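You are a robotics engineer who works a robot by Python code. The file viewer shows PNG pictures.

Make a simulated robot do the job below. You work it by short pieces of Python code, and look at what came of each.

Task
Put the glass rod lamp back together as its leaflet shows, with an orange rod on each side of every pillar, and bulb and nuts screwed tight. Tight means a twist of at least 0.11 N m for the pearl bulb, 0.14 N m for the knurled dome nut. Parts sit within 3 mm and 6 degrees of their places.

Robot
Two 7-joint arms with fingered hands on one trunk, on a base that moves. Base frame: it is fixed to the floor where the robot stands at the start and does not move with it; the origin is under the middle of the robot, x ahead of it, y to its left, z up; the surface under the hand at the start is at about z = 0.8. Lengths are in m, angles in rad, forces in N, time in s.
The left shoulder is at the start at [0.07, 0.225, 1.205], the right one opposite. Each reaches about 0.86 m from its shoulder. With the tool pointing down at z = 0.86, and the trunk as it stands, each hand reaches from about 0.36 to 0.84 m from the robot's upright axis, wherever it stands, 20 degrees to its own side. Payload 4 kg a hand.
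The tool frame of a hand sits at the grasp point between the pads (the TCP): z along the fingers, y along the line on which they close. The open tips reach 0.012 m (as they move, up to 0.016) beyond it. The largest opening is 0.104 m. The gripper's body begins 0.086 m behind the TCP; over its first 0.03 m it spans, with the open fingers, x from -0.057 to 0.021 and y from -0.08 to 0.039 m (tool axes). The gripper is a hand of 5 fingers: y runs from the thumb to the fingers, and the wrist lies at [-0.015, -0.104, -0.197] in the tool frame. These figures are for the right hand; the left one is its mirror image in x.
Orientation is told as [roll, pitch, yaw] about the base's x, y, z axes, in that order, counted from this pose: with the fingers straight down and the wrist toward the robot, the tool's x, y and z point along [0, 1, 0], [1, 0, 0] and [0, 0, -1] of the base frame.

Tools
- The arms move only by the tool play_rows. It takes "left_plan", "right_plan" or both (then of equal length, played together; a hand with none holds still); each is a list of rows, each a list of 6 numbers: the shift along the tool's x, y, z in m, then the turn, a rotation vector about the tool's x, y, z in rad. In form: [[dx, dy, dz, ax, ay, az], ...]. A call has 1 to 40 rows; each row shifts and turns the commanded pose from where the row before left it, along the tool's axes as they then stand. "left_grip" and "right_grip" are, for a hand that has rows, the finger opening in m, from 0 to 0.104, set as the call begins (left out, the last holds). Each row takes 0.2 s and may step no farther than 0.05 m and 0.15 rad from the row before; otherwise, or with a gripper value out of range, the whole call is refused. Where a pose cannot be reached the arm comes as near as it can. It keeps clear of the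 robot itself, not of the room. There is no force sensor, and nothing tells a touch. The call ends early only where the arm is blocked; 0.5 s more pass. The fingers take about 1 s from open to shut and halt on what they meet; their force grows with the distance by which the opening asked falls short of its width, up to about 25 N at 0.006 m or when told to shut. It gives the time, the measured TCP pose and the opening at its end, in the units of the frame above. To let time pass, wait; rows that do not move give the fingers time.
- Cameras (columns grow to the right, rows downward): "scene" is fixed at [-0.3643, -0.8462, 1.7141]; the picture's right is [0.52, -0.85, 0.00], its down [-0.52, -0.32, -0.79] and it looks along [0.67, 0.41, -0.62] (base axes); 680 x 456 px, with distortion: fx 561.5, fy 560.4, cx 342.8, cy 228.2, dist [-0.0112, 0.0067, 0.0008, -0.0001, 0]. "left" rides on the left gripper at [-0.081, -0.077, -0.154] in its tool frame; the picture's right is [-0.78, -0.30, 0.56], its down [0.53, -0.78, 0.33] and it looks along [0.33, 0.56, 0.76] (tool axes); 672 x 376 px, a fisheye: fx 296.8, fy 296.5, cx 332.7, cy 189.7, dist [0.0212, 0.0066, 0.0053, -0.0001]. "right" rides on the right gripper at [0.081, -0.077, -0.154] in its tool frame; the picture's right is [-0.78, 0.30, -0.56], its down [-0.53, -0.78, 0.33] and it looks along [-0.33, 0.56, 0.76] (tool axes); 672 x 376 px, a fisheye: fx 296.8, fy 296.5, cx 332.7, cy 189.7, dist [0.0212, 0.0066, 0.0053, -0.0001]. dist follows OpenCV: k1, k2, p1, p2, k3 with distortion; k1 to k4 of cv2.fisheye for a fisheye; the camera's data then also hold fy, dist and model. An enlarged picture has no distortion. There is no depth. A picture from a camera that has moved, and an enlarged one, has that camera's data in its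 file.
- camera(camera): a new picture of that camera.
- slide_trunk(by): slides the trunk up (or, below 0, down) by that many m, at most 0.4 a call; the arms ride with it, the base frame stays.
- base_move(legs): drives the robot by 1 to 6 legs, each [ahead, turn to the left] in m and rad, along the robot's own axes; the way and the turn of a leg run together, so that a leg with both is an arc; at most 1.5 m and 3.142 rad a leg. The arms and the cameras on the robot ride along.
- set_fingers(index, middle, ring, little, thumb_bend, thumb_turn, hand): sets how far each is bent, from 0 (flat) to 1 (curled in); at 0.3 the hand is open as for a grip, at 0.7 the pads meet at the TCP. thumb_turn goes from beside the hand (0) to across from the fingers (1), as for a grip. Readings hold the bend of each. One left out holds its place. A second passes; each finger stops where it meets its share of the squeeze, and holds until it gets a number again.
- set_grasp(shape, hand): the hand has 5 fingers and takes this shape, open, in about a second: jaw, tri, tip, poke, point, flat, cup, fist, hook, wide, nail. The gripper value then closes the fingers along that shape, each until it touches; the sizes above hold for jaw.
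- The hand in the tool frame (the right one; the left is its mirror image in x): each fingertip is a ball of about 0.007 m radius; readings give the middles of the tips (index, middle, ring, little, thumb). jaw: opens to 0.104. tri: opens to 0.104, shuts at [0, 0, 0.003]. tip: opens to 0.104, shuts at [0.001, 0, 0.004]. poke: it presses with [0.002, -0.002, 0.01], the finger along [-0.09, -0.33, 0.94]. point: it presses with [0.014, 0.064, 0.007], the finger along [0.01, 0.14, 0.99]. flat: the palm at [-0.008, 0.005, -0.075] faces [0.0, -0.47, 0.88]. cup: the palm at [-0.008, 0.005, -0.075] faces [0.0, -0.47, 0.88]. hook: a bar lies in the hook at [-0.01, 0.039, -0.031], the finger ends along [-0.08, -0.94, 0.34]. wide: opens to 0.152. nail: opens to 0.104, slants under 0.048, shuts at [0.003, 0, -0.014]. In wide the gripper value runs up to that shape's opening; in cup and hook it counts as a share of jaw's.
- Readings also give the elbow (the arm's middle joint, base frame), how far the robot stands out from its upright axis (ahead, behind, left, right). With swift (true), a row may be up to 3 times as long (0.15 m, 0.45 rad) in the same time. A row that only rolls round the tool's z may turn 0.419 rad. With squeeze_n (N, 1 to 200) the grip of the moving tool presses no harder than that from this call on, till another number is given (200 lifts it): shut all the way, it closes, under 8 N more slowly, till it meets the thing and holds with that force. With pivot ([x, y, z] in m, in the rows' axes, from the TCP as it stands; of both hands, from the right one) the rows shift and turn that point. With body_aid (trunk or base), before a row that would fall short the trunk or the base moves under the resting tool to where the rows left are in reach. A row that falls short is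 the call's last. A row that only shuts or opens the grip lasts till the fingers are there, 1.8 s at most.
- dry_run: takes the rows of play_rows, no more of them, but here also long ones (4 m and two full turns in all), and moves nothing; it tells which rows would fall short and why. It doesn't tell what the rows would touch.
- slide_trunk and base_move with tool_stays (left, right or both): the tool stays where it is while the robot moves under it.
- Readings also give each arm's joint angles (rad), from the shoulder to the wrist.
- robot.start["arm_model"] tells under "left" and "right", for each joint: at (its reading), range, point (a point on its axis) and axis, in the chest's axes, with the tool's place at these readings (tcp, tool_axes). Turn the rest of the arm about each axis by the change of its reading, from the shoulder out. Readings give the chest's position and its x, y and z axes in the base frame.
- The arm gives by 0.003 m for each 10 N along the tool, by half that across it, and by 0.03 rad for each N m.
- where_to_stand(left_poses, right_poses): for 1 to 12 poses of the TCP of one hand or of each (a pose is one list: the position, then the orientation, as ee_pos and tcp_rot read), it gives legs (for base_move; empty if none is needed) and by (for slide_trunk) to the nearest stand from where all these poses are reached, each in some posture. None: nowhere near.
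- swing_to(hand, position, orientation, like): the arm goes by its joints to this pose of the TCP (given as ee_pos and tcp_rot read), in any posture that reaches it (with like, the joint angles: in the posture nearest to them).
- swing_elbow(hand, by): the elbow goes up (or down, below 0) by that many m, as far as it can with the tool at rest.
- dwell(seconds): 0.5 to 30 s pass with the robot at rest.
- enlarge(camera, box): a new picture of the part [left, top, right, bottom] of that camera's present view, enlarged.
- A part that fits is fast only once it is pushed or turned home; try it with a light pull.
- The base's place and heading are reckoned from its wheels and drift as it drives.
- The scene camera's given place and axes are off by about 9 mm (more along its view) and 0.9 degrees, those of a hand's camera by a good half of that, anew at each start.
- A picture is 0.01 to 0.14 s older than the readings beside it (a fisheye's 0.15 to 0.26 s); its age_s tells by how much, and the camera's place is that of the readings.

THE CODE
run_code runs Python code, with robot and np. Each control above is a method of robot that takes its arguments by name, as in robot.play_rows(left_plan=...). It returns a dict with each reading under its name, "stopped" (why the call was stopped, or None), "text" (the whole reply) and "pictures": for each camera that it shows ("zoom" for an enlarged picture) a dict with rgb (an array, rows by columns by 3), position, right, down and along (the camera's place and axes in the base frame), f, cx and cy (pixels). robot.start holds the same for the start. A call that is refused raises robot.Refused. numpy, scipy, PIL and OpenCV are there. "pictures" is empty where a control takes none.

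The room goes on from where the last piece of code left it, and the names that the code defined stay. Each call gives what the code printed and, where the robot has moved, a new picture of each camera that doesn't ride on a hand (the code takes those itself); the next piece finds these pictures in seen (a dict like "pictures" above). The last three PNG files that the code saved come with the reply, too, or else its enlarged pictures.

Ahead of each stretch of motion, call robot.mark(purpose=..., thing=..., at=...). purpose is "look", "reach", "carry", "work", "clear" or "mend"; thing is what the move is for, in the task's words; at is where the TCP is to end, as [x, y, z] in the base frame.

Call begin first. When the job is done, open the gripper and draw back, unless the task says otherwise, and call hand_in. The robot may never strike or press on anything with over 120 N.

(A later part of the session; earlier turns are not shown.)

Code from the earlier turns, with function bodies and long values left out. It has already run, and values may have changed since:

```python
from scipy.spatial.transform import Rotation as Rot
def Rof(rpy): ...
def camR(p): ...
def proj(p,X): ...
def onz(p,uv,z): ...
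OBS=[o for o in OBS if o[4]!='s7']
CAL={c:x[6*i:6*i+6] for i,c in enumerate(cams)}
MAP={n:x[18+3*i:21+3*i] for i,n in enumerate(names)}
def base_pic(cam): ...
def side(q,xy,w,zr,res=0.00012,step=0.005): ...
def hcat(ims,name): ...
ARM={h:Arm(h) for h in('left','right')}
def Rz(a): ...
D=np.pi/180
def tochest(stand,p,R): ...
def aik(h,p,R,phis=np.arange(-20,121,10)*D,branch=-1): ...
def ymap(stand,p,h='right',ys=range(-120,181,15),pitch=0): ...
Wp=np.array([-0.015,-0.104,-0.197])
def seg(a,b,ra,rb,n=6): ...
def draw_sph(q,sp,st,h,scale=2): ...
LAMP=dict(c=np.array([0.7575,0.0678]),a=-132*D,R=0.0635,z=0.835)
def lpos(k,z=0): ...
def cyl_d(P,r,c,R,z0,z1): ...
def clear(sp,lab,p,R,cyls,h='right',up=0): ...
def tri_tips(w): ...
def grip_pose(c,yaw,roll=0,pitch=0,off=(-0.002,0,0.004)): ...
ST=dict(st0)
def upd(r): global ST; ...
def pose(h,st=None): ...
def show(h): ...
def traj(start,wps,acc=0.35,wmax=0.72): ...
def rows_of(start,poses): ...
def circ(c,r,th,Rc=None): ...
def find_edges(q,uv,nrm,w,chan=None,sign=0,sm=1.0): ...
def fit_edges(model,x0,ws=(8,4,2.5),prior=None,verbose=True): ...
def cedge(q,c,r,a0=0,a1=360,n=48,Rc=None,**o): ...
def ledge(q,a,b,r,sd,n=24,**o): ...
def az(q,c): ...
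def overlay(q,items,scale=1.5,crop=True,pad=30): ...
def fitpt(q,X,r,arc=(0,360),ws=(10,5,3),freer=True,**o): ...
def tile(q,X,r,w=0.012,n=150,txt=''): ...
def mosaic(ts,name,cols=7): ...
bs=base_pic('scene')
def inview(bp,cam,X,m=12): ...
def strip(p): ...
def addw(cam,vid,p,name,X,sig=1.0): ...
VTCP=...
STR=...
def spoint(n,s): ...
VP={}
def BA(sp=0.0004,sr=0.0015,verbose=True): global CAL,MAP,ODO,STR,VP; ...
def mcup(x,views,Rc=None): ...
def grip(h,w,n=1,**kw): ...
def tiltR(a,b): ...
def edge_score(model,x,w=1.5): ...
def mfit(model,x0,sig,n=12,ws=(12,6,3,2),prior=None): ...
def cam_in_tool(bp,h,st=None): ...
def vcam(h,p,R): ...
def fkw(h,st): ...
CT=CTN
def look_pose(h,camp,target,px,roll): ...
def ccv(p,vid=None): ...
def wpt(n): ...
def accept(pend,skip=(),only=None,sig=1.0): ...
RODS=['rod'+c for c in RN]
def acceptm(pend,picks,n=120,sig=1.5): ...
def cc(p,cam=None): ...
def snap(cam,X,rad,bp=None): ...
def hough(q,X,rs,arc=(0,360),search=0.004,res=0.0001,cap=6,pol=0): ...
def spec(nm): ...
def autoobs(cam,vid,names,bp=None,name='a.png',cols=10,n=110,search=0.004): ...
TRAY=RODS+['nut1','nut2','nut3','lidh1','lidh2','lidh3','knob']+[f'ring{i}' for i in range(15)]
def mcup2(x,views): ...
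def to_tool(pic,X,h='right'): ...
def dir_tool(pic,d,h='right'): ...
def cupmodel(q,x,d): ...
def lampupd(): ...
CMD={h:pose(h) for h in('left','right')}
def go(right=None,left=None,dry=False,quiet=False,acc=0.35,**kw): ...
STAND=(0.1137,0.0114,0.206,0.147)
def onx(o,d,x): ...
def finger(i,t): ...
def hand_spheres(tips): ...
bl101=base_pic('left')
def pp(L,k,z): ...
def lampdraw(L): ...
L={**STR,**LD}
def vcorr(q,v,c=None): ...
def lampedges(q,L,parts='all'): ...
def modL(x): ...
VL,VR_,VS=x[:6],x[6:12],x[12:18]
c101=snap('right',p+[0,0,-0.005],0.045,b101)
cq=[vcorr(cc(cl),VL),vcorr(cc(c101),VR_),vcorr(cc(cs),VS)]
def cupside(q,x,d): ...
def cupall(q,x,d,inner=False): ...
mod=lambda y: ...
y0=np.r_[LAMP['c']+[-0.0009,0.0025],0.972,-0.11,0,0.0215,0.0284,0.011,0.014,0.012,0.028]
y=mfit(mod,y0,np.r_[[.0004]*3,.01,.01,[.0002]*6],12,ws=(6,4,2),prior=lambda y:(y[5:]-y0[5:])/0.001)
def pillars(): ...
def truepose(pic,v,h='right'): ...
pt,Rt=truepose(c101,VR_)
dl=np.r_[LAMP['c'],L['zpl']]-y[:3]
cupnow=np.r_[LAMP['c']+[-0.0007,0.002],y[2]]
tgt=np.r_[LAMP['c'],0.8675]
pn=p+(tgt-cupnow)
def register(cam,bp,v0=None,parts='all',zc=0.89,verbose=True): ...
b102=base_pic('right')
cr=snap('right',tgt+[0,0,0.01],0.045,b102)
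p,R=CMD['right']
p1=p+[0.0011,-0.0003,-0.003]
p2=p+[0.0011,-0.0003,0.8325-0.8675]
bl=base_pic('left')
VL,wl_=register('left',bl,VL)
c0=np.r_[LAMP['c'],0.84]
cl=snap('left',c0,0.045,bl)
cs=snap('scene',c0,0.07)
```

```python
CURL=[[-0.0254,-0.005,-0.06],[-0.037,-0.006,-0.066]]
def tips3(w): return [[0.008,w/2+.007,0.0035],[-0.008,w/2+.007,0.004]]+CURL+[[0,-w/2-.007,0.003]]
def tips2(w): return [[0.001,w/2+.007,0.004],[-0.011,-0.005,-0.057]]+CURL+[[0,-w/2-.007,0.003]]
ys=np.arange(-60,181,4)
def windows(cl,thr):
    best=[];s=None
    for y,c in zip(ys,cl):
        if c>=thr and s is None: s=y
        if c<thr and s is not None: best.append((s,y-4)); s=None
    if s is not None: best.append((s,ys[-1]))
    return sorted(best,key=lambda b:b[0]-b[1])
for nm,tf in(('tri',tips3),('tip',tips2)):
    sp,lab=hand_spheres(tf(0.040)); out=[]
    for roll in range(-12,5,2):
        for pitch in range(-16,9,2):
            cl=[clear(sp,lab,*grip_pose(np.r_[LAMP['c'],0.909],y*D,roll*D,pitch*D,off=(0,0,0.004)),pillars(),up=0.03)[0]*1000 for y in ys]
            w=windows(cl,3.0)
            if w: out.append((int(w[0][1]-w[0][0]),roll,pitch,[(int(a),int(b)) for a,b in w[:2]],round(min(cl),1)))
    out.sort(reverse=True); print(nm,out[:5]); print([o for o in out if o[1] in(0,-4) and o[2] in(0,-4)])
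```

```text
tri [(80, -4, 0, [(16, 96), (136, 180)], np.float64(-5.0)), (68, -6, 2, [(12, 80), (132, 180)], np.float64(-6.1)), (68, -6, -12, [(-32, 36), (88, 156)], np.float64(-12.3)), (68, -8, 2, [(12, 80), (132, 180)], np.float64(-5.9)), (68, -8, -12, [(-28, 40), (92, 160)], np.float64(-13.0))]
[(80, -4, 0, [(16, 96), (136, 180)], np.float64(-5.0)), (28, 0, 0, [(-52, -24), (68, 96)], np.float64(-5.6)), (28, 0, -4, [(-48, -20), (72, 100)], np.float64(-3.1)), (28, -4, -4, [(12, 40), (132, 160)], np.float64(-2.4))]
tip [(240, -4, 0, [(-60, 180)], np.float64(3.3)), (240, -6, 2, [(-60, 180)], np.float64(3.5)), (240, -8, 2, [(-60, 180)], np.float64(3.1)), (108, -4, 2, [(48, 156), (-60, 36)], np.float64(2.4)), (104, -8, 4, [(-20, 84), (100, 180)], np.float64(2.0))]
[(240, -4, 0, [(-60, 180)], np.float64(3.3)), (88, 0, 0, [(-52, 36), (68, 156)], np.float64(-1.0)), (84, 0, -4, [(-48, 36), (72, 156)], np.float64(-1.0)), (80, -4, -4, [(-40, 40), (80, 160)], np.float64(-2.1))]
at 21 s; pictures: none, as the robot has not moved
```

```python
p,R=CMD['right']
robot.mark(purpose='clear',thing='reflector cup',at=[float(p[0]),float(p[1]),1.04])
grip('right',0.063)
go(right=[(np.r_[p[:2],0.90],R,0.06,0.0),(np.r_[p[:2],1.04],R,0.14)])
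bl=base_pic('left'); VL,wl_=register('left',bl,VL,parts='nosock'); c0=np.r_[LAMP['c'],0.84]
cl=snap('left',c0,0.045,bl); b103=base_pic('right'); cr=snap('right',c0,0.045,b103); VTCP[('right',103)]=pose('right')[0]
hcat([cl['rgb'],cr['rgb']],'a.png')
```

```text
grip 0.0627 [[0.0095, 0.0382, 0.0038], [-0.0078, 0.0394, 0.0038], [-0.0257, -0.0072, -0.0586], [-0.0362, -0.0076, -0.0632], [-0.0009, -0.0391, 0.0035]]
right: 11 rows, at [0.7648 0.0721 1.0391] [-11.9  -1.   15. ] err mm [-0.6  0.8 -0.9] fk [-1.2  1.5 -1.2] mrad [ 1.5 -0.2  0.2] w 0.0627 q [ 1.45  0.33 -1.77  1.42  0.78 -1.22  1.21] t 25.7 trunk 1.3531
fit [-0.0001 -0.0015 -0.     -0.0019 -0.0018 -0.0024] n 202 med px 0.11 inl 0.98
at 26 s; pictures: scene, a.png
```

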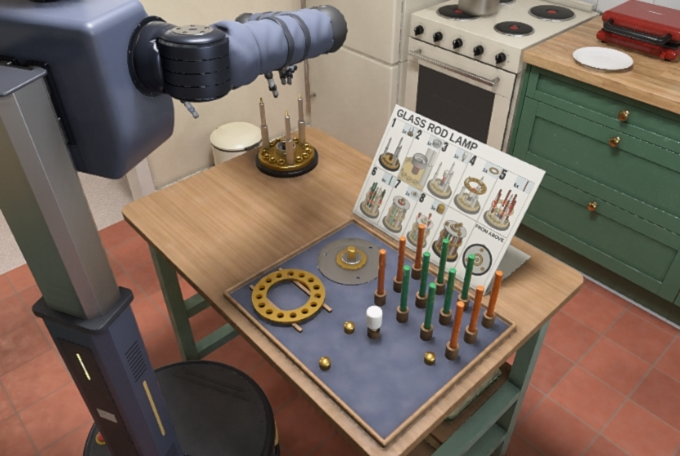

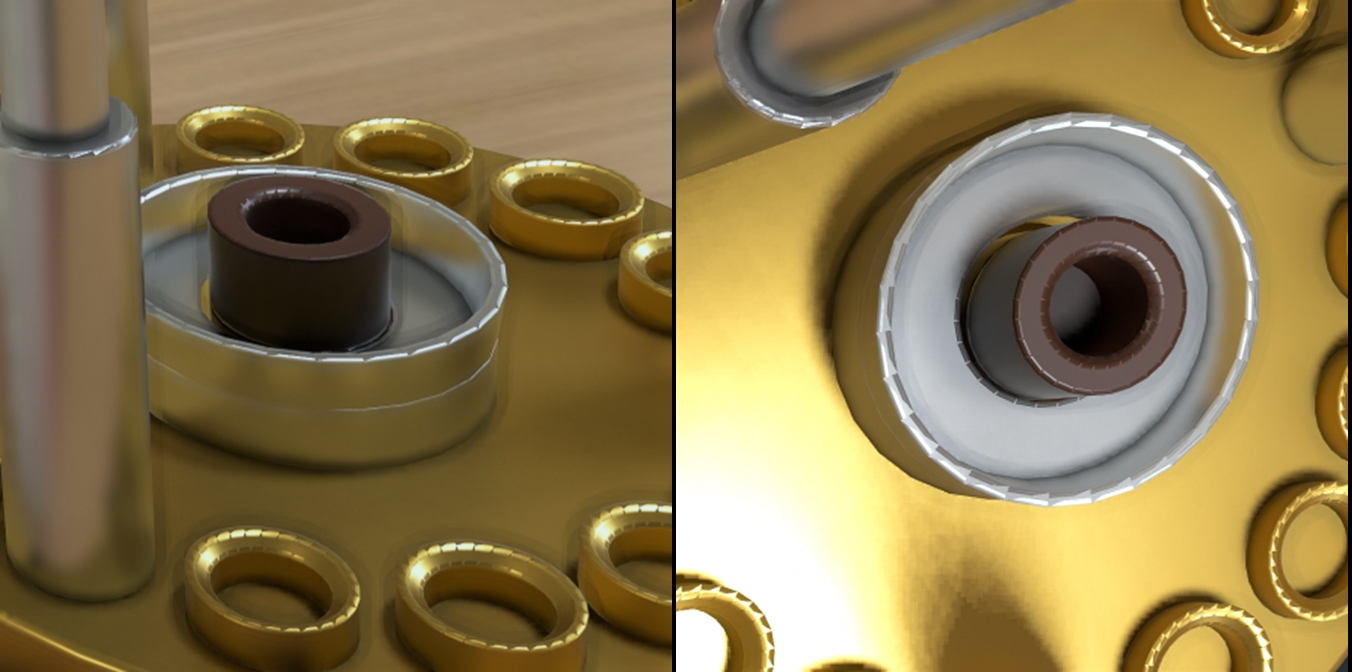

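```python
VR_,w=register('right',b103,parts='nosock',zc=0.86); ql=vcorr(cc(cl),VL); qr=vcorr(cc(cr),VR_)
d=[0.0212,0.0288,0.012,0.014,0.012,0.028]
mod=lambda y:cupall(ql,y,d)[:2]+cupall(qr,y,d)[:2]+[cedge(qr,y[:3]+np.array([0,0,0.0212]),0.0288,az(qr,y)-90,az(qr,y)+90)]
y=mfit(mod,np.r_[LAMP['c'],L['zpl'],0,0],np.r_[[.0005]*3,.01,.01],8,ws=(8,4,2)); print((y[:2]-LAMP['c'])*1000,y[2],y[3:]/D)
hcat([side(qr,LAMP['c'],0.016,(0.81,0.89),0.0001)],'a.png')
pt,Rt=truepose(cr,VR_); print('tool by camera - cmd',(pt-CMD['right'][0])*1000,Rot.from_matrix(Rt@CMD['right'][1].T).as_rotvec()*1000)
def rodcyl(names): return [(MAP[n],0.007,0.806,STR['zrod']) for n in names]
sp,lab=hand_spheres(tips2(0.05)); print(MAP['bulb'])
for yaw in(-45,-30,-15,0,15,30):
    p,R=grip_pose(np.r_[MAP['bulb'][:2],0.872],yaw*D,-4.5*D,0.5*D,off=(0,0,0.004)); o=aik('right',*tochest(STAND,p,R))
    print(yaw,clear(sp,lab,p,R,rodcyl(RODS),up=1),round(max(k[0] for k in o),2))
```

```text
fit [-0.0001 -0.0001 -0.002  -0.0006 -0.0035 -0.0005] n 199 med px 0.14 inl 0.95
scores [0.26 0.25 0.25 0.24 0.24] [ 0.7639  0.0721  0.8306  0.0479 -0.0464]
[0.6479 0.1961] 0.8306257394177646 [ 2.7454 -2.6608]
tool by camera - cmd [-1.6773  0.5529 -3.3988] [ 4.0273 -1.6186  1.1584]
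[ 0.3071 -0.4888  0.887 ]
-45 (np.float64(0.01575838407594928), 'f0') 0.3
-30 (np.float64(0.014356506951567413), 'f0') 0.29
-15 (np.float64(0.017558483690474906), 'f0') 0.31
0 (np.float64(0.02300415874683725), 'f2') 0.36
15 (np.float64(0.01898946525064607), 'f3') 0.42
30 (np.float64(0.01458454073878966), 'f3') 0.47
at 26 s; pictures: a.png
```

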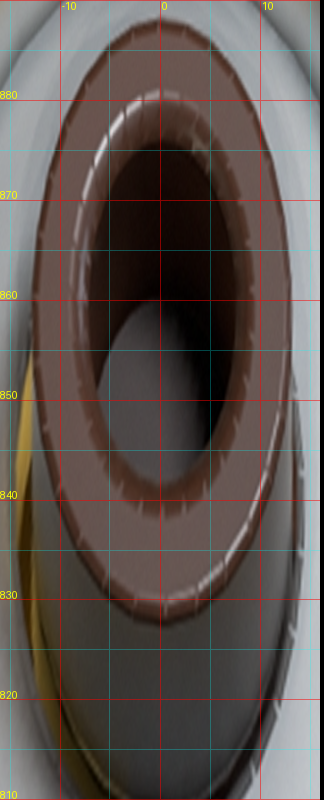

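```python
th=np.linspace(0,2*np.pi,72); c=np.r_[LAMP['c']+[0.0007,0.0005],L['zpl']]
hcat([overlay(ql,[circ(c,0.028,th),circ(c+[0,0,0.012],0.0282,th),circ(c+[0,0,0.022],0.0285,th)],2)],'a.png')
BULB=np.r_[MAP['bulb'][:2],0.8062]
pb_,Rb_=grip_pose(np.r_[BULB[:2],0.872],0*D,-4.5*D,0.5*D,off=(0,0,0.004))
robot.mark(purpose='reach',thing='pearl bulb',at=[float(a) for a in pb_])
upd(robot.set_grasp(shape='tip',hand='right')); print(ST['right_fingertips'])
wr=[(np.array([0.52,-0.27,1.04]),Rz(5*D)@Rof([-7*D,0,0]),0.23,0.15),(np.r_[pb_[:2]+[0.0,0.0],1.01],Rb_,0.23,0.05),(np.r_[pb_[:2],0.915],Rb_,0.12)]
r=go(right=wr,dry=True)
if 'every row is in reach' in r['text']:
    go(right=wr,right_grip=0.052); print(ST['right_fingertips'])
    b104=base_pic('right'); VTCP[('right',104)]=pose('right')[0]
    cr=snap('right',BULB+[0,0,0.045],0.06,b104); cs=snap('scene',BULB+[0,0,0.07],0.08); hcat([cr['rgb'],cs['rgb']],'b.png')
    pr=autoobs('right',104,TRAY,b104,'c.png')
```

```text
[[0.0004, 0.0568, 0.0033], [-0.0095, -0.0035, -0.0456], [-0.0251, -0.0077, -0.0547], [-0.0358, -0.0078, -0.0619], [0.0001, -0.0584, 0.001]]
23 rows; right hand would fall short: row 11, 12, 13, 14, 15, 16, 17 (row 11: joint 4 at its end (1 is at the shoulder); short by 0.033 m and 0.017 rad; another posture of the arm reaches the last pose; with body_aid the robot looks for a place from which the rows are in reach)
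at 27 s; pictures: scene, a.png
```

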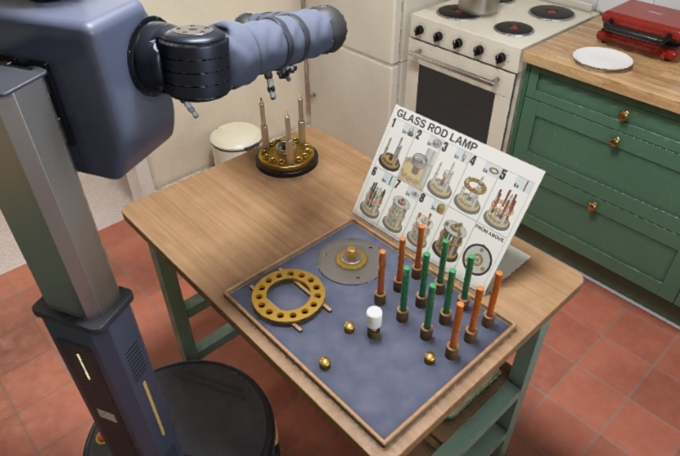

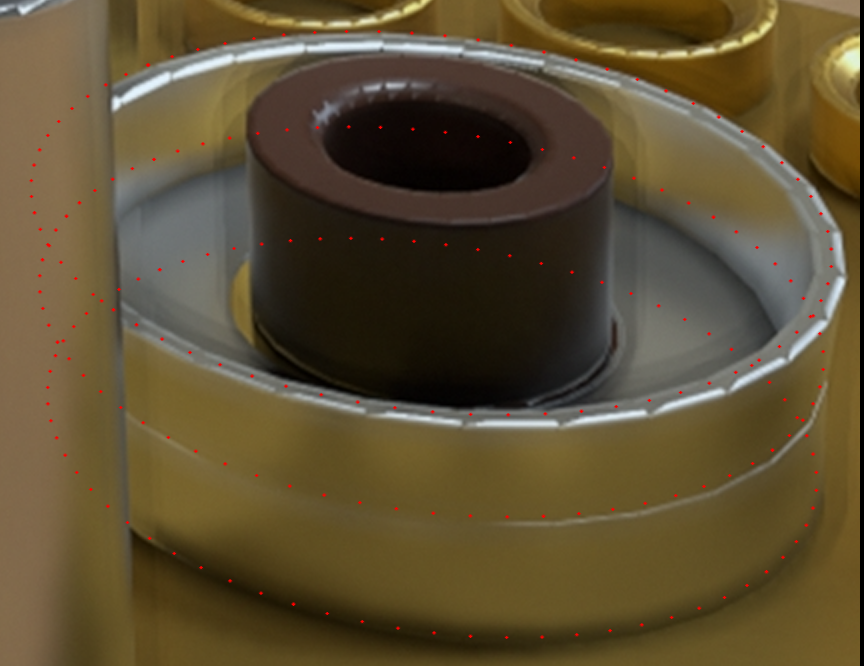

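```python
INTRAY=list(RODS); INLAMP=[]; EXTRA=[]
LEAF=[np.array([0.643,-0.232,0.802]),np.array([0.548,-0.644,0.802]),np.array([0.790,-0.269,1.066])]
def leaf_d(P,r):
    o=LEAF[0]; e1=LEAF[1]-o; l1=np.linalg.norm(e1); e1=e1/l1; e2=LEAF[2]-o; e2=e2-e1*(e1@e2); l2=np.linalg.norm(e2); e2/=l2
    a=((P-o)@e1).clip(0,l1); b=((P-o)@e2).clip(0,l2); return np.linalg.norm(P-o-a[:,None]*e1-b[:,None]*e2,axis=1)-r
def check(wps,tips,held=None,start=None,skip=(),h='right'):
    sp,lab=hand_spheres(tips)
    if held is not None: sp=np.r_[sp,held]; lab=lab+['held']*len(held)
    s0=start or CMD[h]; tr=traj(s0,wps); cy=pillars()+rodcyl([n for n in INTRAY if n not in skip])+[(lpos(k),0.007,0.83,0.979) for k in INLAMP]+EXTRA
    sh=np.array(ST['chest position'])+np.array(ST['chest axes']).T@ARM[h].P[1]; dw=[];cl=[];lf=[];oh=[]
    o='left' if h=='right' else 'right'; so,_=hand_spheres(ST[o+'_fingertips']*np.array([-1,1,1] if o=='left' else 1)); PO=so[:,:3]*([-1,1,1] if o=='left' else 1)@CMD[o][1].T+CMD[o][0]
    prev=s0
    for p,R in tr:
        for f in(0.5,1):
            pm=prev[0]+(p-prev[0])*f; cl.append(clear(sp,lab,pm,R,cy,h))
        prev=(p,R); dw.append(np.linalg.norm(p+R@Wp-sh)); P=sp[:,:3]*([-1,1,1] if h=='left' else 1)@R.T+p; lf.append(leaf_d(P,sp[:,3]).min())
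        oh.append((np.linalg.norm(P[::3,None]-PO[None,::3],axis=2)-sp[::3,3,None]-so[None,::3,3]).min())
    i=int(np.argmin([c[0] for c in cl])); print(len(tr),'rows; wrist',round(min(dw),3),round(max(dw),3),'clear mm',round(cl[i][0]*1000,1),cl[i][1],'row',i//2,'leaflet',round(min(lf),3),'other hand',round(min(oh),3))
    return min(dw),cl[i][0]
for yaw in(20,35,50,65):
    pb_,Rb_=grip_pose(np.r_[BULB[:2],0.872],yaw*D,-4.5*D,0.5*D,off=(0,0,0.004))
    wr=[(np.array([0.50,-0.30,1.02]),Rz((yaw+10)*D)@Rof([-6*D,0,0]),0.23,0.2),(np.r_[pb_[:2],1.0],Rb_,0.23,0.05),(np.r_[pb_[:2],0.915],Rb_,0.12),(pb_,Rb_,0.1)]
    print(yaw,end=' '); check(wr,tips2(0.052)); go(right=wr,dry=True)
```

```text
20 24 rows; wrist 0.261 0.503 clear mm 16.8 f3 row 23 leaflet 0.151 other hand 0.2
24 rows; every row is in reach
35 24 rows; wrist 0.281 0.503 clear mm 14.7 f3 row 23 leaflet 0.152 other hand 0.2
24 rows; every row is in reach
50 24 rows; wrist 0.3 0.503 clear mm 16.5 palm row 23 leaflet 0.153 other hand 0.2
24 rows; every row is in reach
65 24 rows; wrist 0.319 0.503 clear mm 22.4 palm row 23 leaflet 0.155 other hand 0.2
24 rows; every row is in reach
at 27 s; pictures: scene
```

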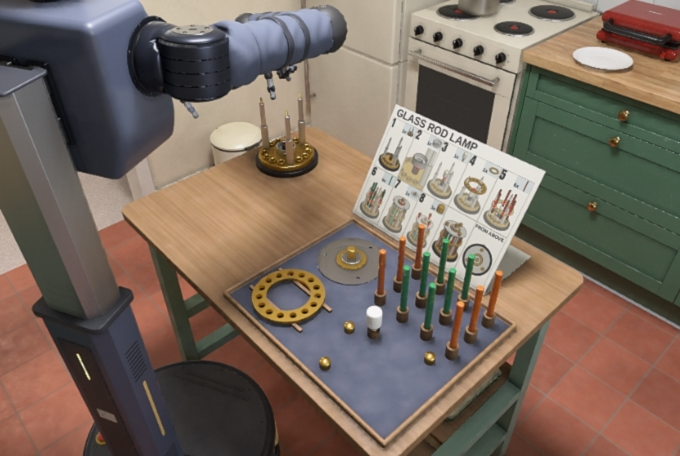

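```python
yaw=50; pb_,Rb_=grip_pose(np.r_[BULB[:2],0.872],yaw*D,-4.5*D,0.5*D,off=(0,0,0.004))
wr=[(np.array([0.50,-0.30,1.02]),Rz(45*D)@Rof([-6*D,0,0]),0.23,0.2),(np.r_[pb_[:2],1.0],Rb_,0.23,0.05),(np.r_[pb_[:2],0.908],Rb_,0.12)]
check(wr,tips2(0.052))
robot.mark(purpose='reach',thing='pearl bulb',at=[float(a) for a in pb_])
go(right=wr,right_grip=0.05); print(ST['right_fingertips'])
b104=base_pic('right'); VTCP[('right',104)]=pose('right')[0]
cr=snap('right',BULB+[0,0,0.045],0.06,b104); cs=snap('scene',BULB+[0,0,0.07],0.08); hcat([cr['rgb'],b104['rgb']],'b.png')
pr=autoobs('right',104,TRAY,b104,'c.png')
```

```text
22 rows; wrist 0.281 0.503 clear mm 18.4 f3 row 21 leaflet 0.153 other hand 0.2
right: 22 rows, at [ 0.3067 -0.4888  0.9085] [-4.5  0.7 50. ] err mm [-0.1 -0.2  0.5] fk [1.1 0.9 0.8] mrad [-2.2  2.5  0.3] w 0.0495 q [ 1.62  2.43 -2.39  1.74  2.29 -0.75 -1.97] t 31.5 trunk 1.3508
[[0.0, 0.032, 0.0038], [-0.0094, -0.0041, -0.0476], [-0.0251, -0.0077, -0.0547], [-0.0366, -0.0088, -0.0626], [-0.0003, -0.0336, 0.0034]]
at 32 s; pictures: scene, b.png, c.png
```

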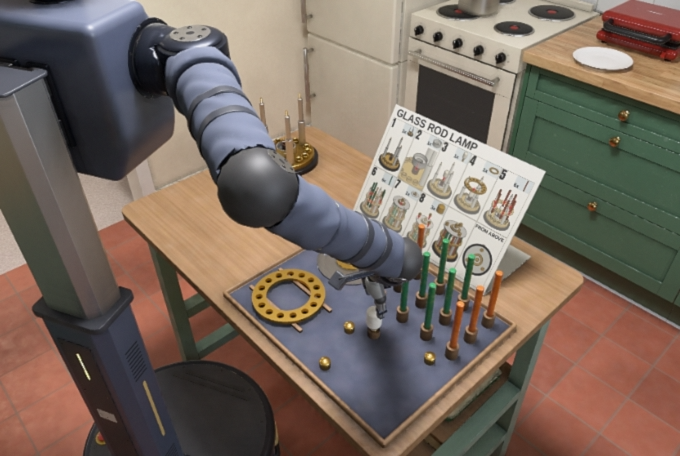

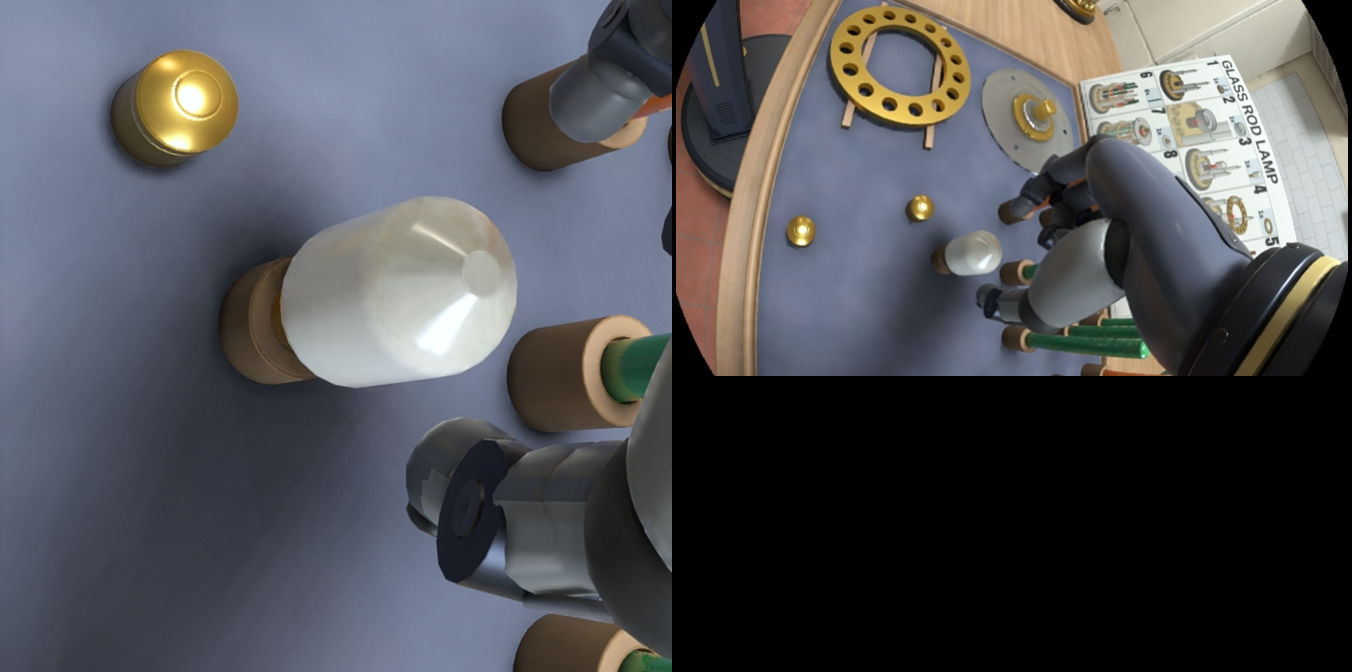

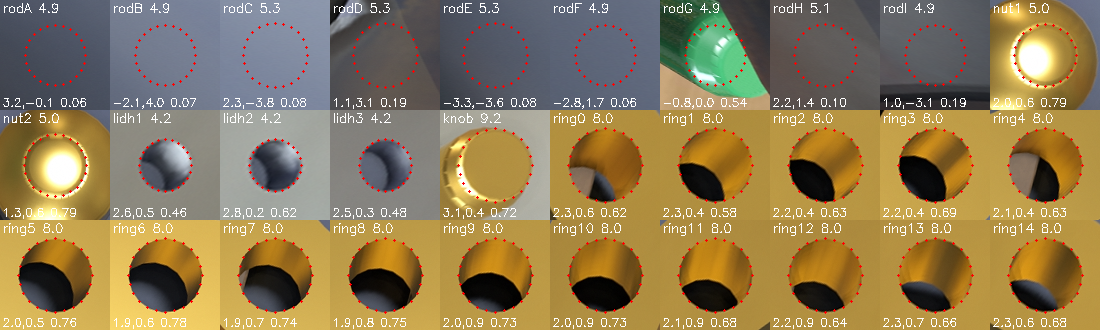

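```python
accept(pr,skip=[n for n in RODS])
def addreg(cam,vid,w,v,sig=0.6):
    q=vcorr(cc(w),v)
    for k,n,z in [(0,'P0sh',L['zsh']),(5,'P1sh',L['zsh']),(10,'P2sh',L['zsh']),(0,'P0top',L['ztop']),(5,'P1top',L['ztop']),(10,'P2top',L['ztop'])]+[(k,f's{k}',L['zs']) for k in(2,7,12)]:
        OBS.append((cam,vid,strip(w),tuple(proj(q,pp(L,k,z))[0]),n,sig))
addreg('right',103,w,VR_,1.0)
q=cc(cr); print('before',onz(q,(481,273),MAP['bulb'][2])); OBS.append(('right',104,strip(cr),(481,273),'bulb',1.0))
CAL_OLD={k:v.copy() for k,v in CAL.items()}; LAMP_OLD=dict(L)
BA(sp=0.0007); print(MAP['bulb'])
q=cc(cr)
def mbulb(q,c,e=np.array([0,0,1.]),r=0.016):
    c=np.array(c); return [ledge(q,c+e*0.038,c+e*0.064,r,sd,14) for sd in(1,-1)]
print(onz(q,(481,273),MAP['bulb'][2]))
hcat([side(q,onz(q,(481,273),MAP['bulb'][2]),0.024,(0.78,0.91),0.00016)],'a.png')
```

```text
before [ 0.3098 -0.4882  0.887 ]
cost 107.2 dof 410
scene [ -4.8   3.3  -0.2 -20.  -10.7  -3.8] +- [1.5 1.5 1.5 0.8 1.2 1. ]
left [-0.5  2.7  5.9 13.4 -5.4  5.7] +- [1.2 1.1 1.  1.6 1.7 1.3]
right [-0.3 -1.2  1.6  5.9 -5.3  0.9] +- [0.9 0.9 0.9 1.1 1.  1. ]
odo [0.001  0.0007 0.0003]
{'lx': (0.7635, 0.8), 'ly': (0.0726, 0.9), 'la': (-132.9616, 1.5), 'R': (0.0642, 0.1), 'zs': (0.8383, 1.1), 'zsh': (0.9102, 1.1), 'ztop': (0.9817, 1.1), 'rx': (0.2979, 0.7), 'ry': (-0.2789, 0.8), 'ra': (32.8853, 1.3), 'rz': (0.8222, 1.2), 'dx': (0.4765, 0.7), 'dy': (-0.3314, 0.7), 'da': (104.8411, 1.5), 'dz': (0.8103, 1.2), 'zrod': (0.9561, 1.2), 'znut': (0.8268, 1.2)}
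('left', 0) [ 0.8  0.4  0.4  0.5 -1.6  0.5]
('left', 2) [-0.6 -0.4  0.2  0.1  2.6 -1.2]
('left', 100) [ 0.2  0.7 -0.7  1.2 -1.2  0.4]
('left', 101) [-0.1 -0.7 -0.3 -0.3 -0.6 -0.4]
('right', 0) [-0.2  0.1  0.5 -0.8  0.9 -1. ]
('right', 1) [ 0.6  0.3  1.6  0.5 -1.2  1.2]
('right', 2) [-0.3 -0.9  0.2  1.   0.6 -0.5]
('right', 100) [ 0.   0.1 -1.  -0.8  0.4 -0.9]
('right', 101) [0.3 0.  0.5 0.3 0.1 0.6]
('right', 103) [-0.2 -0.1 -0.9 -0.2 -0.7 -0.3]
('right', 104) [-0.2 -0.1 -0.7  0.8 -0.   1.3]
outl [('right', 2, 'rodD', [0.8, -3.1]), ('right', 2, 'rodF', [3.0, 0.3])]
[ 0.3077 -0.4877  0.8873]
[ 0.3086 -0.4875  0.8873]
at 32 s; pictures: a.png
```

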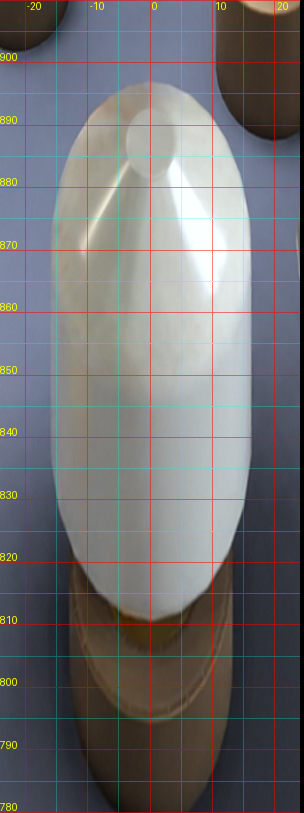

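```python
def syncL():
    dz=STR['ztop']-L['ztop']
    for k in('zsh','ztop','zst','zs','zfoot0','zfoot1','zpl','zsoc'): L[k]+=dz
    L.update(lx=STR['lx'],ly=STR['ly'],la=STR['la']); LAMP.update(c=np.array([L['lx'],L['ly']]),a=L['la'],z=L['zpl'])
syncL()
def toolpose(pic,vid,h='right'):
    Rm=camR(pic); R=Rm@CT[h][1].T; p=pic['position']-R@CT[h][0]; v=VP[(h,vid)]; M=Rot.from_rotvec(v[3:]).as_matrix(); T=VTCP[(h,vid)]
    return M@(p-T)+T+v[:3],M@R
pt,Rt=toolpose(b104,104); off=pt-CMD['right'][0]; print('true-cmd',off*1000)
BULB[:2]=MAP['bulb'][:2]
pb_,Rb_=grip_pose(np.r_[BULB[:2],0.870],50*D,-4.5*D,0.5*D,off=(0,0,0.004)); pb_=pb_-off*0.7
go(right=[(pb_,Rb_,0.07)])
grip('right',0.0,squeeze_n=8)
b105=base_pic('right'); cr=snap('right',BULB+[0,0,0.05],0.05,b105); cs=snap('scene',BULB+[0,0,0.05],0.07); hcat([cr['rgb'],cs['rgb']],'a.png')
```

```text
true-cmd [-0.8105 -0.2787  0.2379]
right: 3 rows, at [ 0.308  -0.4884  0.8735] [-4.5  0.7 50. ] err mm [-0.1 -1.1 -0.3] fk [-0.3 -1.4 -1.7] mrad [-2.2  2.5  0.3] w 0.0495 q [ 1.73  2.4  -2.51  1.64  2.28 -0.73 -2.02] t 32.6 trunk 1.3524
grip 0.0288 [[-0.0001, 0.0192, 0.0035], [-0.0084, -0.0026, -0.052], [-0.0255, -0.0067, -0.0592], [-0.0367, -0.0081, -0.0666], [-0.0003, -0.0206, 0.0012]]
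at 34 s; pictures: scene, a.png
```

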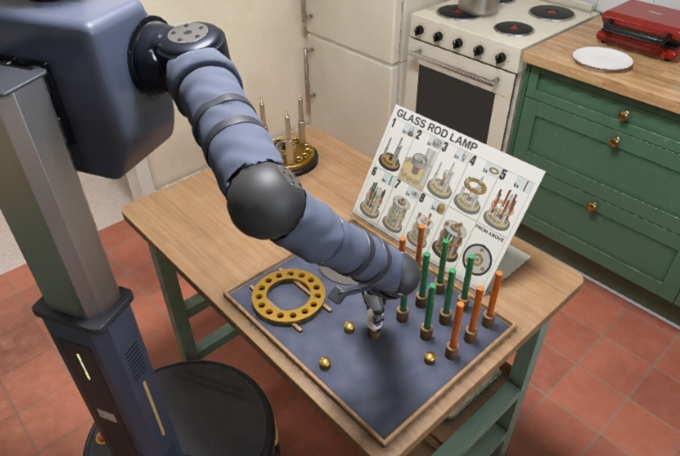

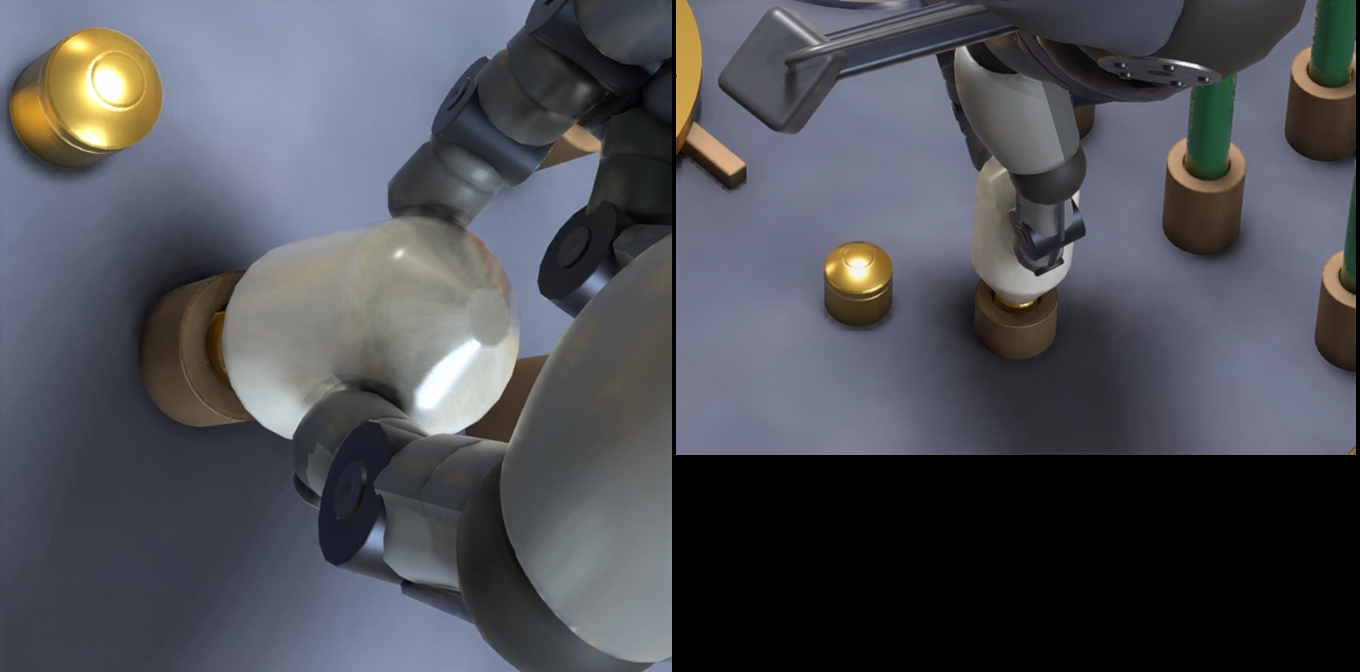

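```python
BT=(-4.5*D,0.5*D)
def bulbpose(yaw,ztip,dxy=(0,0)): return grip_pose(np.r_[LAMP['c']+dxy,ztip],yaw*D,*BT,off=(0,0,0.004))
tp_=np.array(ST['right_fingertips']); tp_[0,1]=0.027; tp_[4,1]=-0.027; sp,lab=hand_spheres(tp_)
print([(y,round(clear(sp,lab,*bulbpose(y,0.908),pillars(),up=0.03)[0]*1000),clear(sp,lab,*bulbpose(y,0.908),pillars(),up=0.03)[1]) for y in range(-60,121,10)])
p,R=CMD['right']; e=R.T@np.array([0,0,1.]); held=np.array([np.r_[np.array([0,0,0.004])+e*d,r] for d,r in((0,0.016),(-0.015,0.016),(-0.03,0.016),(-0.045,0.01),(-0.057,0.008))])
ph,Rh=bulbpose(100,0.8615+0.008+0.064)
wr=[(p+[0,0,0.03],R,0.06,0.0),(p+[0,0,0.15],R,0.2,0.05),(np.array([0.50,-0.25,1.06]),Rz(72*D)@Rof([*BT,0]),0.23,0.2),(np.r_[ph[:2],1.10],Rh,0.23,0.035),(ph,Rh,0.11)]
check(wr,ST['right_fingertips'],held); go(right=wr,dry=True)
```

```text
[(-60, 4, 'th'), (-50, 4, 'th'), (-40, 7, 'th'), (-30, 5, 'f0'), (-20, 5, 'f0'), (-10, 6, 'f0'), (0, 10, 'f0'), (10, 13, 'f2'), (20, 11, 'f2'), (30, 8, 'f3'), (40, 5, 'f3'), (50, 5, 'f3'), (60, 4, 'th'), (70, 4, 'th'), (80, 7, 'th'), (90, 5, 'f0'), (100, 5, 'f0'), (110, 6, 'f0'), (120, 10, 'f0')]
31 rows; wrist 0.293 0.613 clear mm 10.0 f0 row 29 leaflet 0.176 other hand 0.161
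31 rows; every row is in reach
at 34 s; pictures: scene
```

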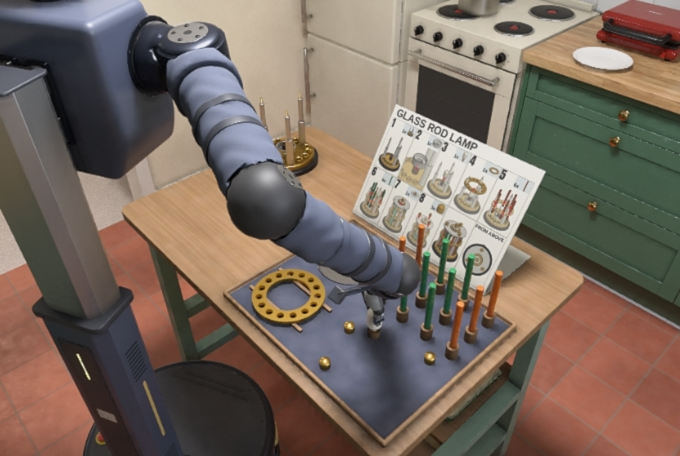

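```python
ph,Rh=bulbpose(85,0.8615+0.008+0.064)
wr=[(p+[0,0,0.03],R,0.06,0.0),(p+[0,0,0.15],R,0.2,0.05),(np.array([0.50,-0.25,1.06]),Rz(66*D)@Rof([*BT,0]),0.23,0.2),(np.r_[ph[:2],1.10],Rh,0.23,0.035),(ph,Rh,0.11)]
check(wr,ST['right_fingertips'],held)
robot.mark(purpose='carry',thing='pearl bulb',at=[float(a) for a in ph-[0,0,0.018]])
go(right=wr); print(ST['right_fingertips'])
def regall(parts='nosock',right=False):
    global VL,VS,VR_,bl,bs,br
    bl=base_pic('left'); bs=base_pic('scene'); VL,_=register('left',bl,VL,parts); VS,_=register('scene',bs,VS,parts)
    if right: br=base_pic('right'); VR_,w=register('right',br,None,parts,zc=0.87); return w
def lv(X,rad): return vcorr(cc(snap('left',X,rad,bl)),VL)
def sv(X,rad): return vcorr(cc(snap('scene',X,max(rad,0.07),bs)),VS)
def rv(X,rad): return vcorr(cc(snap('right',X,rad,br)),VR_)
w=regall(right=True); c0=np.r_[LAMP['c'],0.905]
ql=lv(c0,0.06); qs=sv(c0,0.07); qr=rv(c0,0.06)
hcat([side(q,LAMP['c'],0.026,(0.845,0.965),0.00014) for q in(ql,qs,qr)],'a.png')
```

```text
31 rows; wrist 0.285 0.589 clear mm 10.6 f0 row 29 leaflet 0.176 other hand 0.161
right: 31 rows, at [0.7623 0.0744 0.9371] [-4.4  0.6 84.9] err mm [-0.9  1.8 -0.4] fk [-0.4  0.9 -0.9] mrad [-2.1  1.7 -1.5] w 0.026 q [ 1.03  0.33 -1.2   0.94  1.51 -0.92 -0.93] t 41.1 trunk 1.3509
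[[-0.0001, 0.0192, 0.0035], [-0.0081, -0.0032, -0.0551], [-0.0255, -0.0049, -0.0625], [-0.0366, -0.0061, -0.0678], [-0.0003, -0.0211, 0.0031]]
fit [-0.0003 -0.0006  0.0008 -0.0014 -0.0004 -0.0012] n 189 med px 0.15 inl 0.99
fit [-0.0005 -0.0007  0.0006  0.0013  0.0001  0.0001] n 194 med px 0.1 inl 0.99
fit [-0.0029  0.0001  0.001   0.0146 -0.0038 -0.0152] n 119 med px 0.41 inl 0.84
at 41 s; pictures: scene, a.png
```

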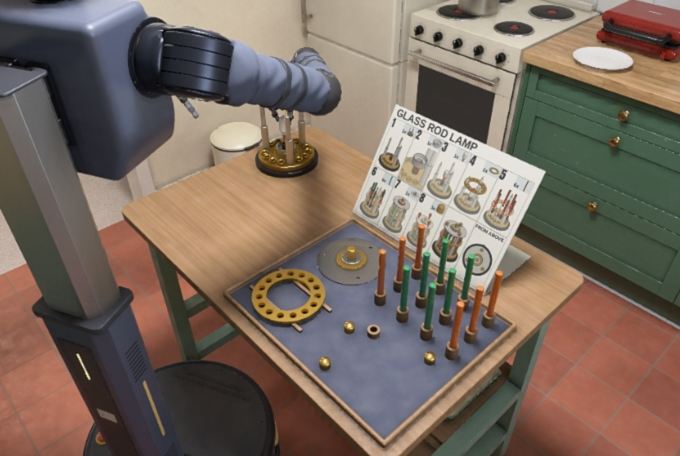

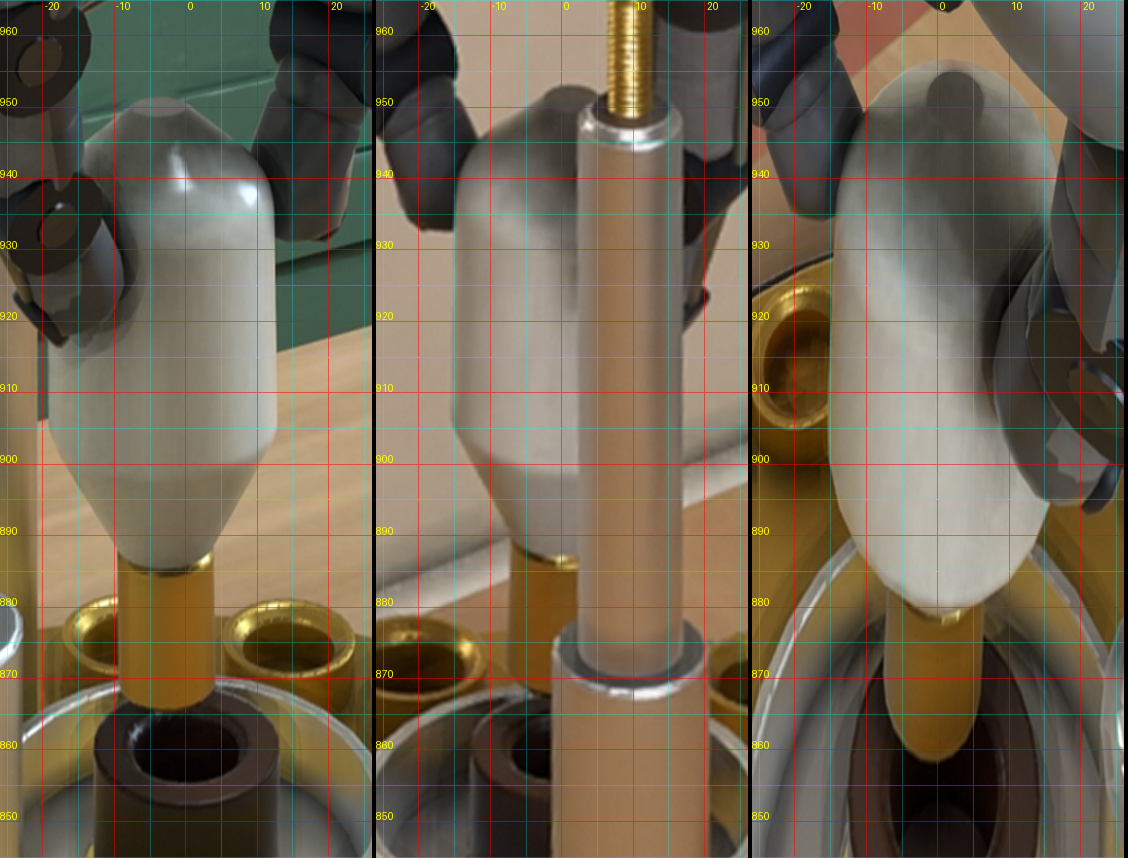

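```python
def bulbedges(q,x,base=(0.002,0.015)):
    c=np.array(x[:3]); Rc=tiltR(x[3],x[4]); e=Rc[:,2]; a=az(q,c); o=[]
    for sd in(1,-1):
        o+=[ledge(q,c+e*0.037,c+e*0.066,0.0159,sd,16)]
        if base: o+=[ledge(q,c+e*base[0],c+e*base[1],0.0068,sd,12)]
    o+=[cedge(q,c+e*BL,0.0036,a+120,a+240,8,Rc=Rc),cedge(q,c+e*BN,0.0068,a-50,a+50,8,Rc=Rc)]
    return o
BL=0.0803; BN=0.0193
x0=np.r_[LAMP['c']+[0.0015,0.0019],0.8699,0,0.03]
def mod(x):
    o=bulbedges(ql,x)+bulbedges(qs,x); o+=[cedge(ql,x[:3],0.0066,az(ql,x)-60,az(ql,x)+60,10,Rc=tiltR(*x[3:]))]; return o
xb=mfit(mod,x0,np.r_[[.0003]*3,.005,.005],6,ws=(5,3,2)); print((xb[:2]-LAMP['c'])*1000,xb[2],xb[3:]/D)
hcat([overlay(ql,mod(xb),1.2),overlay(qs,mod(xb),2.0)],'a.png')
```

```text
scores [0.42 0.42 0.41 0.4  0.4 ] [ 0.7659  0.0739  0.8693 -0.001   0.0173]
[2.3616 1.3972] 0.8693466717749093 [-0.0576  0.9898]
at 41 s; pictures: a.png
```

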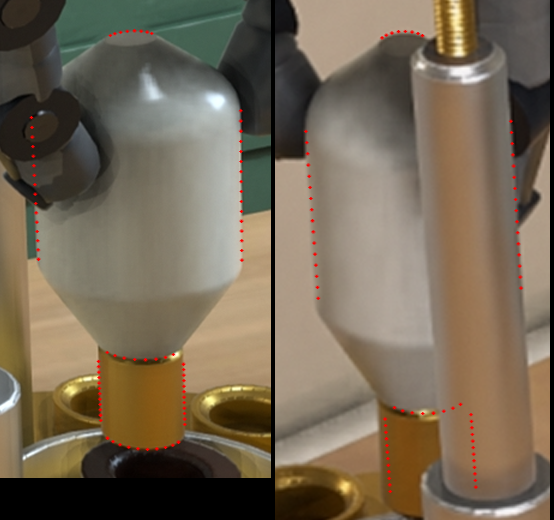

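```python
def moved(pose_,src,dst,Rw=np.eye(3)):
    """hand pose that takes the held point src to dst while turning the held thing by Rw"""
    p,R=pose_; return np.array(dst)+Rw@(p-np.array(src)),Rw@R
bb=np.r_[LAMP['c']+[0.0014,0.0022],0.8695]; Rw=tiltR(0,-1.2*D)
w1=moved(CMD['right'],bb,np.r_[LAMP['c'],0.8655],Rw); w2=moved(CMD['right'],bb,np.r_[LAMP['c'],L['zsoc']-0.008],Rw)
go(right=[(*w1,0.015,0.001),(*w2,0.015)])
regall(); c0=np.r_[LAMP['c'],0.89]; ql=lv(c0,0.06); qs=sv(c0,0.07)
hcat([side(q,LAMP['c'],0.026,(0.845,0.945),0.00014) for q in(ql,qs)],'a.png')
```

```text
right: 6 rows, at [0.7599 0.0717 0.92  ] [-5.4  0.6 84.9] err mm [-0.5  1.3 -1.5] fk [ 0.1  0.8 -1.3] mrad [-2.6  5.7 -1.4] w 0.026 q [ 1.    0.33 -1.2   0.94  1.49 -0.88 -0.95] t 42.5 trunk 1.3508
fit [-0.0005 -0.0008  0.0008 -0.005  -0.0037 -0.0003] n 178 med px 0.15 inl 0.99
fit [-0.0009 -0.001   0.0009  0.0019  0.0001 -0.0001] n 188 med px 0.13 inl 0.96
at 43 s; pictures: scene, a.png
```

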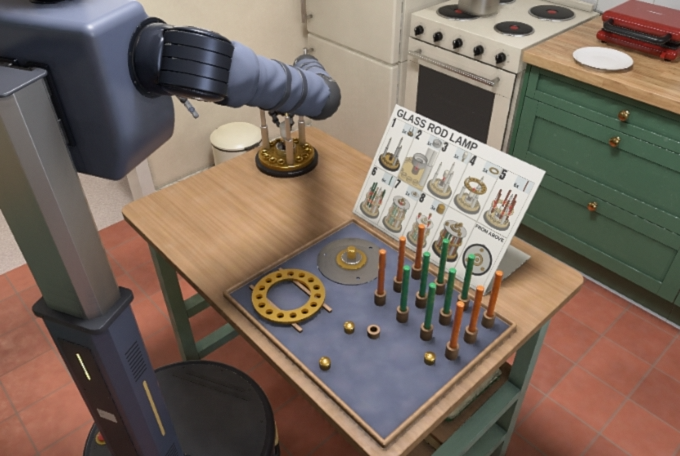

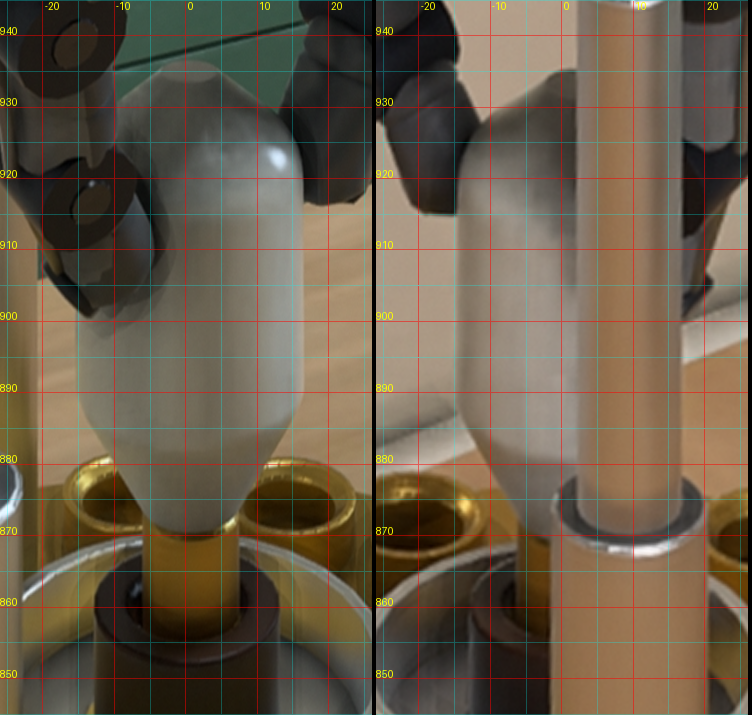

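```python
def bulbh(q,z0):
    def mod(x):
        c=np.array(x[:3]); a=az(q,c); Z=np.array([0,0,1.])
        return [ledge(q,c+Z*0.037,c+Z*0.050,0.0158,sd,10) for sd in(1,-1)]+[cedge(q,c+Z*0.037-Z*0.002,0.0158,a-0,a+0.1,2)][:0]+[cedge(q,c+Z*BN,0.0068,a-45,a+45,10),cedge(q,c+Z*BL,0.0036,a+125,a+235,10)]
    best=None
    for dz in np.arange(-0.008,0.0081,0.0005):
        s=edge_score(mod,np.r_[LAMP['c'],z0+dz],2.5)
        if best is None or s>best[0]: best=(s,z0+dz)
    x=fit_edges(mod,np.r_[LAMP['c'],best[1]],(4,2),prior=lambda y:(y[:2]-LAMP['c'])/0.0002,verbose=False); return x[2]
BH=[bulbh(ql,0.854)]; print('bulb bottom',BH)
OFF=np.array([-0.0005,0.0011,-0.001])
def arc(start,c,deg,dz,step=15):
    n=int(np.ceil(abs(deg)/step)); c=np.r_[c[:2],0]; out=[]
    for f in np.linspace(0,1,n+1)[1:]:
        M=Rz(deg*D*f); out.append((c+M@(start[0]-c)+[0,0,dz*f],M@start[1],0.2,0))
    return out
wr=arc(CMD['right'],LAMP['c']-OFF[:2],-130,-0.004)
check(wr,ST['right_fingertips']); r=go(right=wr,dry=True)
if 'every row is in reach' in r['text']:
    robot.mark(purpose='work',thing='pearl bulb',at=[float(a) for a in wr[-1][0]])
    go(right=wr); print(ST['right_fingertips'])
    regall(); ql=lv(c0,0.06); qs=sv(c0,0.07); BH.append(bulbh(ql,0.852)); print(BH)
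    hcat([side(q,LAMP['c'],0.026,(0.845,0.945),0.00014) for q in(ql,qs)],'a.png')
```

```text
bulb bottom [np.float64(0.8556640052973731)]
18 rows; wrist 0.543 0.625 clear mm 1.5 th row 3 leaflet 0.205 other hand 0.098
18 rows; every row is in reach
right: 18 rows, at [0.7683 0.0753 0.917 ] [ -5.3  -0.1 -44.9] err mm [ 2.8  0.4 -0.5] fk [ 3.  -0.5 -0.2] mrad [ -1.1 -10.1   1.5] w 0.0267 q [ 1.04 -0.14 -1.2   0.57  0.28 -1.53  1.73] t 46.6 trunk 1.3525
[[-0.0001, 0.0192, 0.0035], [-0.0078, -0.0014, -0.0592], [-0.0249, -0.0044, -0.0653], [-0.0372, -0.0059, -0.0691], [0.0008, -0.0202, 0.0032]]
fit [-0.0023  0.0007 -0.0001 -0.0006  0.0018 -0.0009] n 185 med px 0.14 inl 0.96
fit [-0.0005 -0.0006  0.0005  0.0019 -0.0009  0.0001] n 211 med px 0.1 inl 0.99
[np.float64(0.8556640052973731), np.float64(0.8509668947779426)]
at 47 s; pictures: scene, a.png
```

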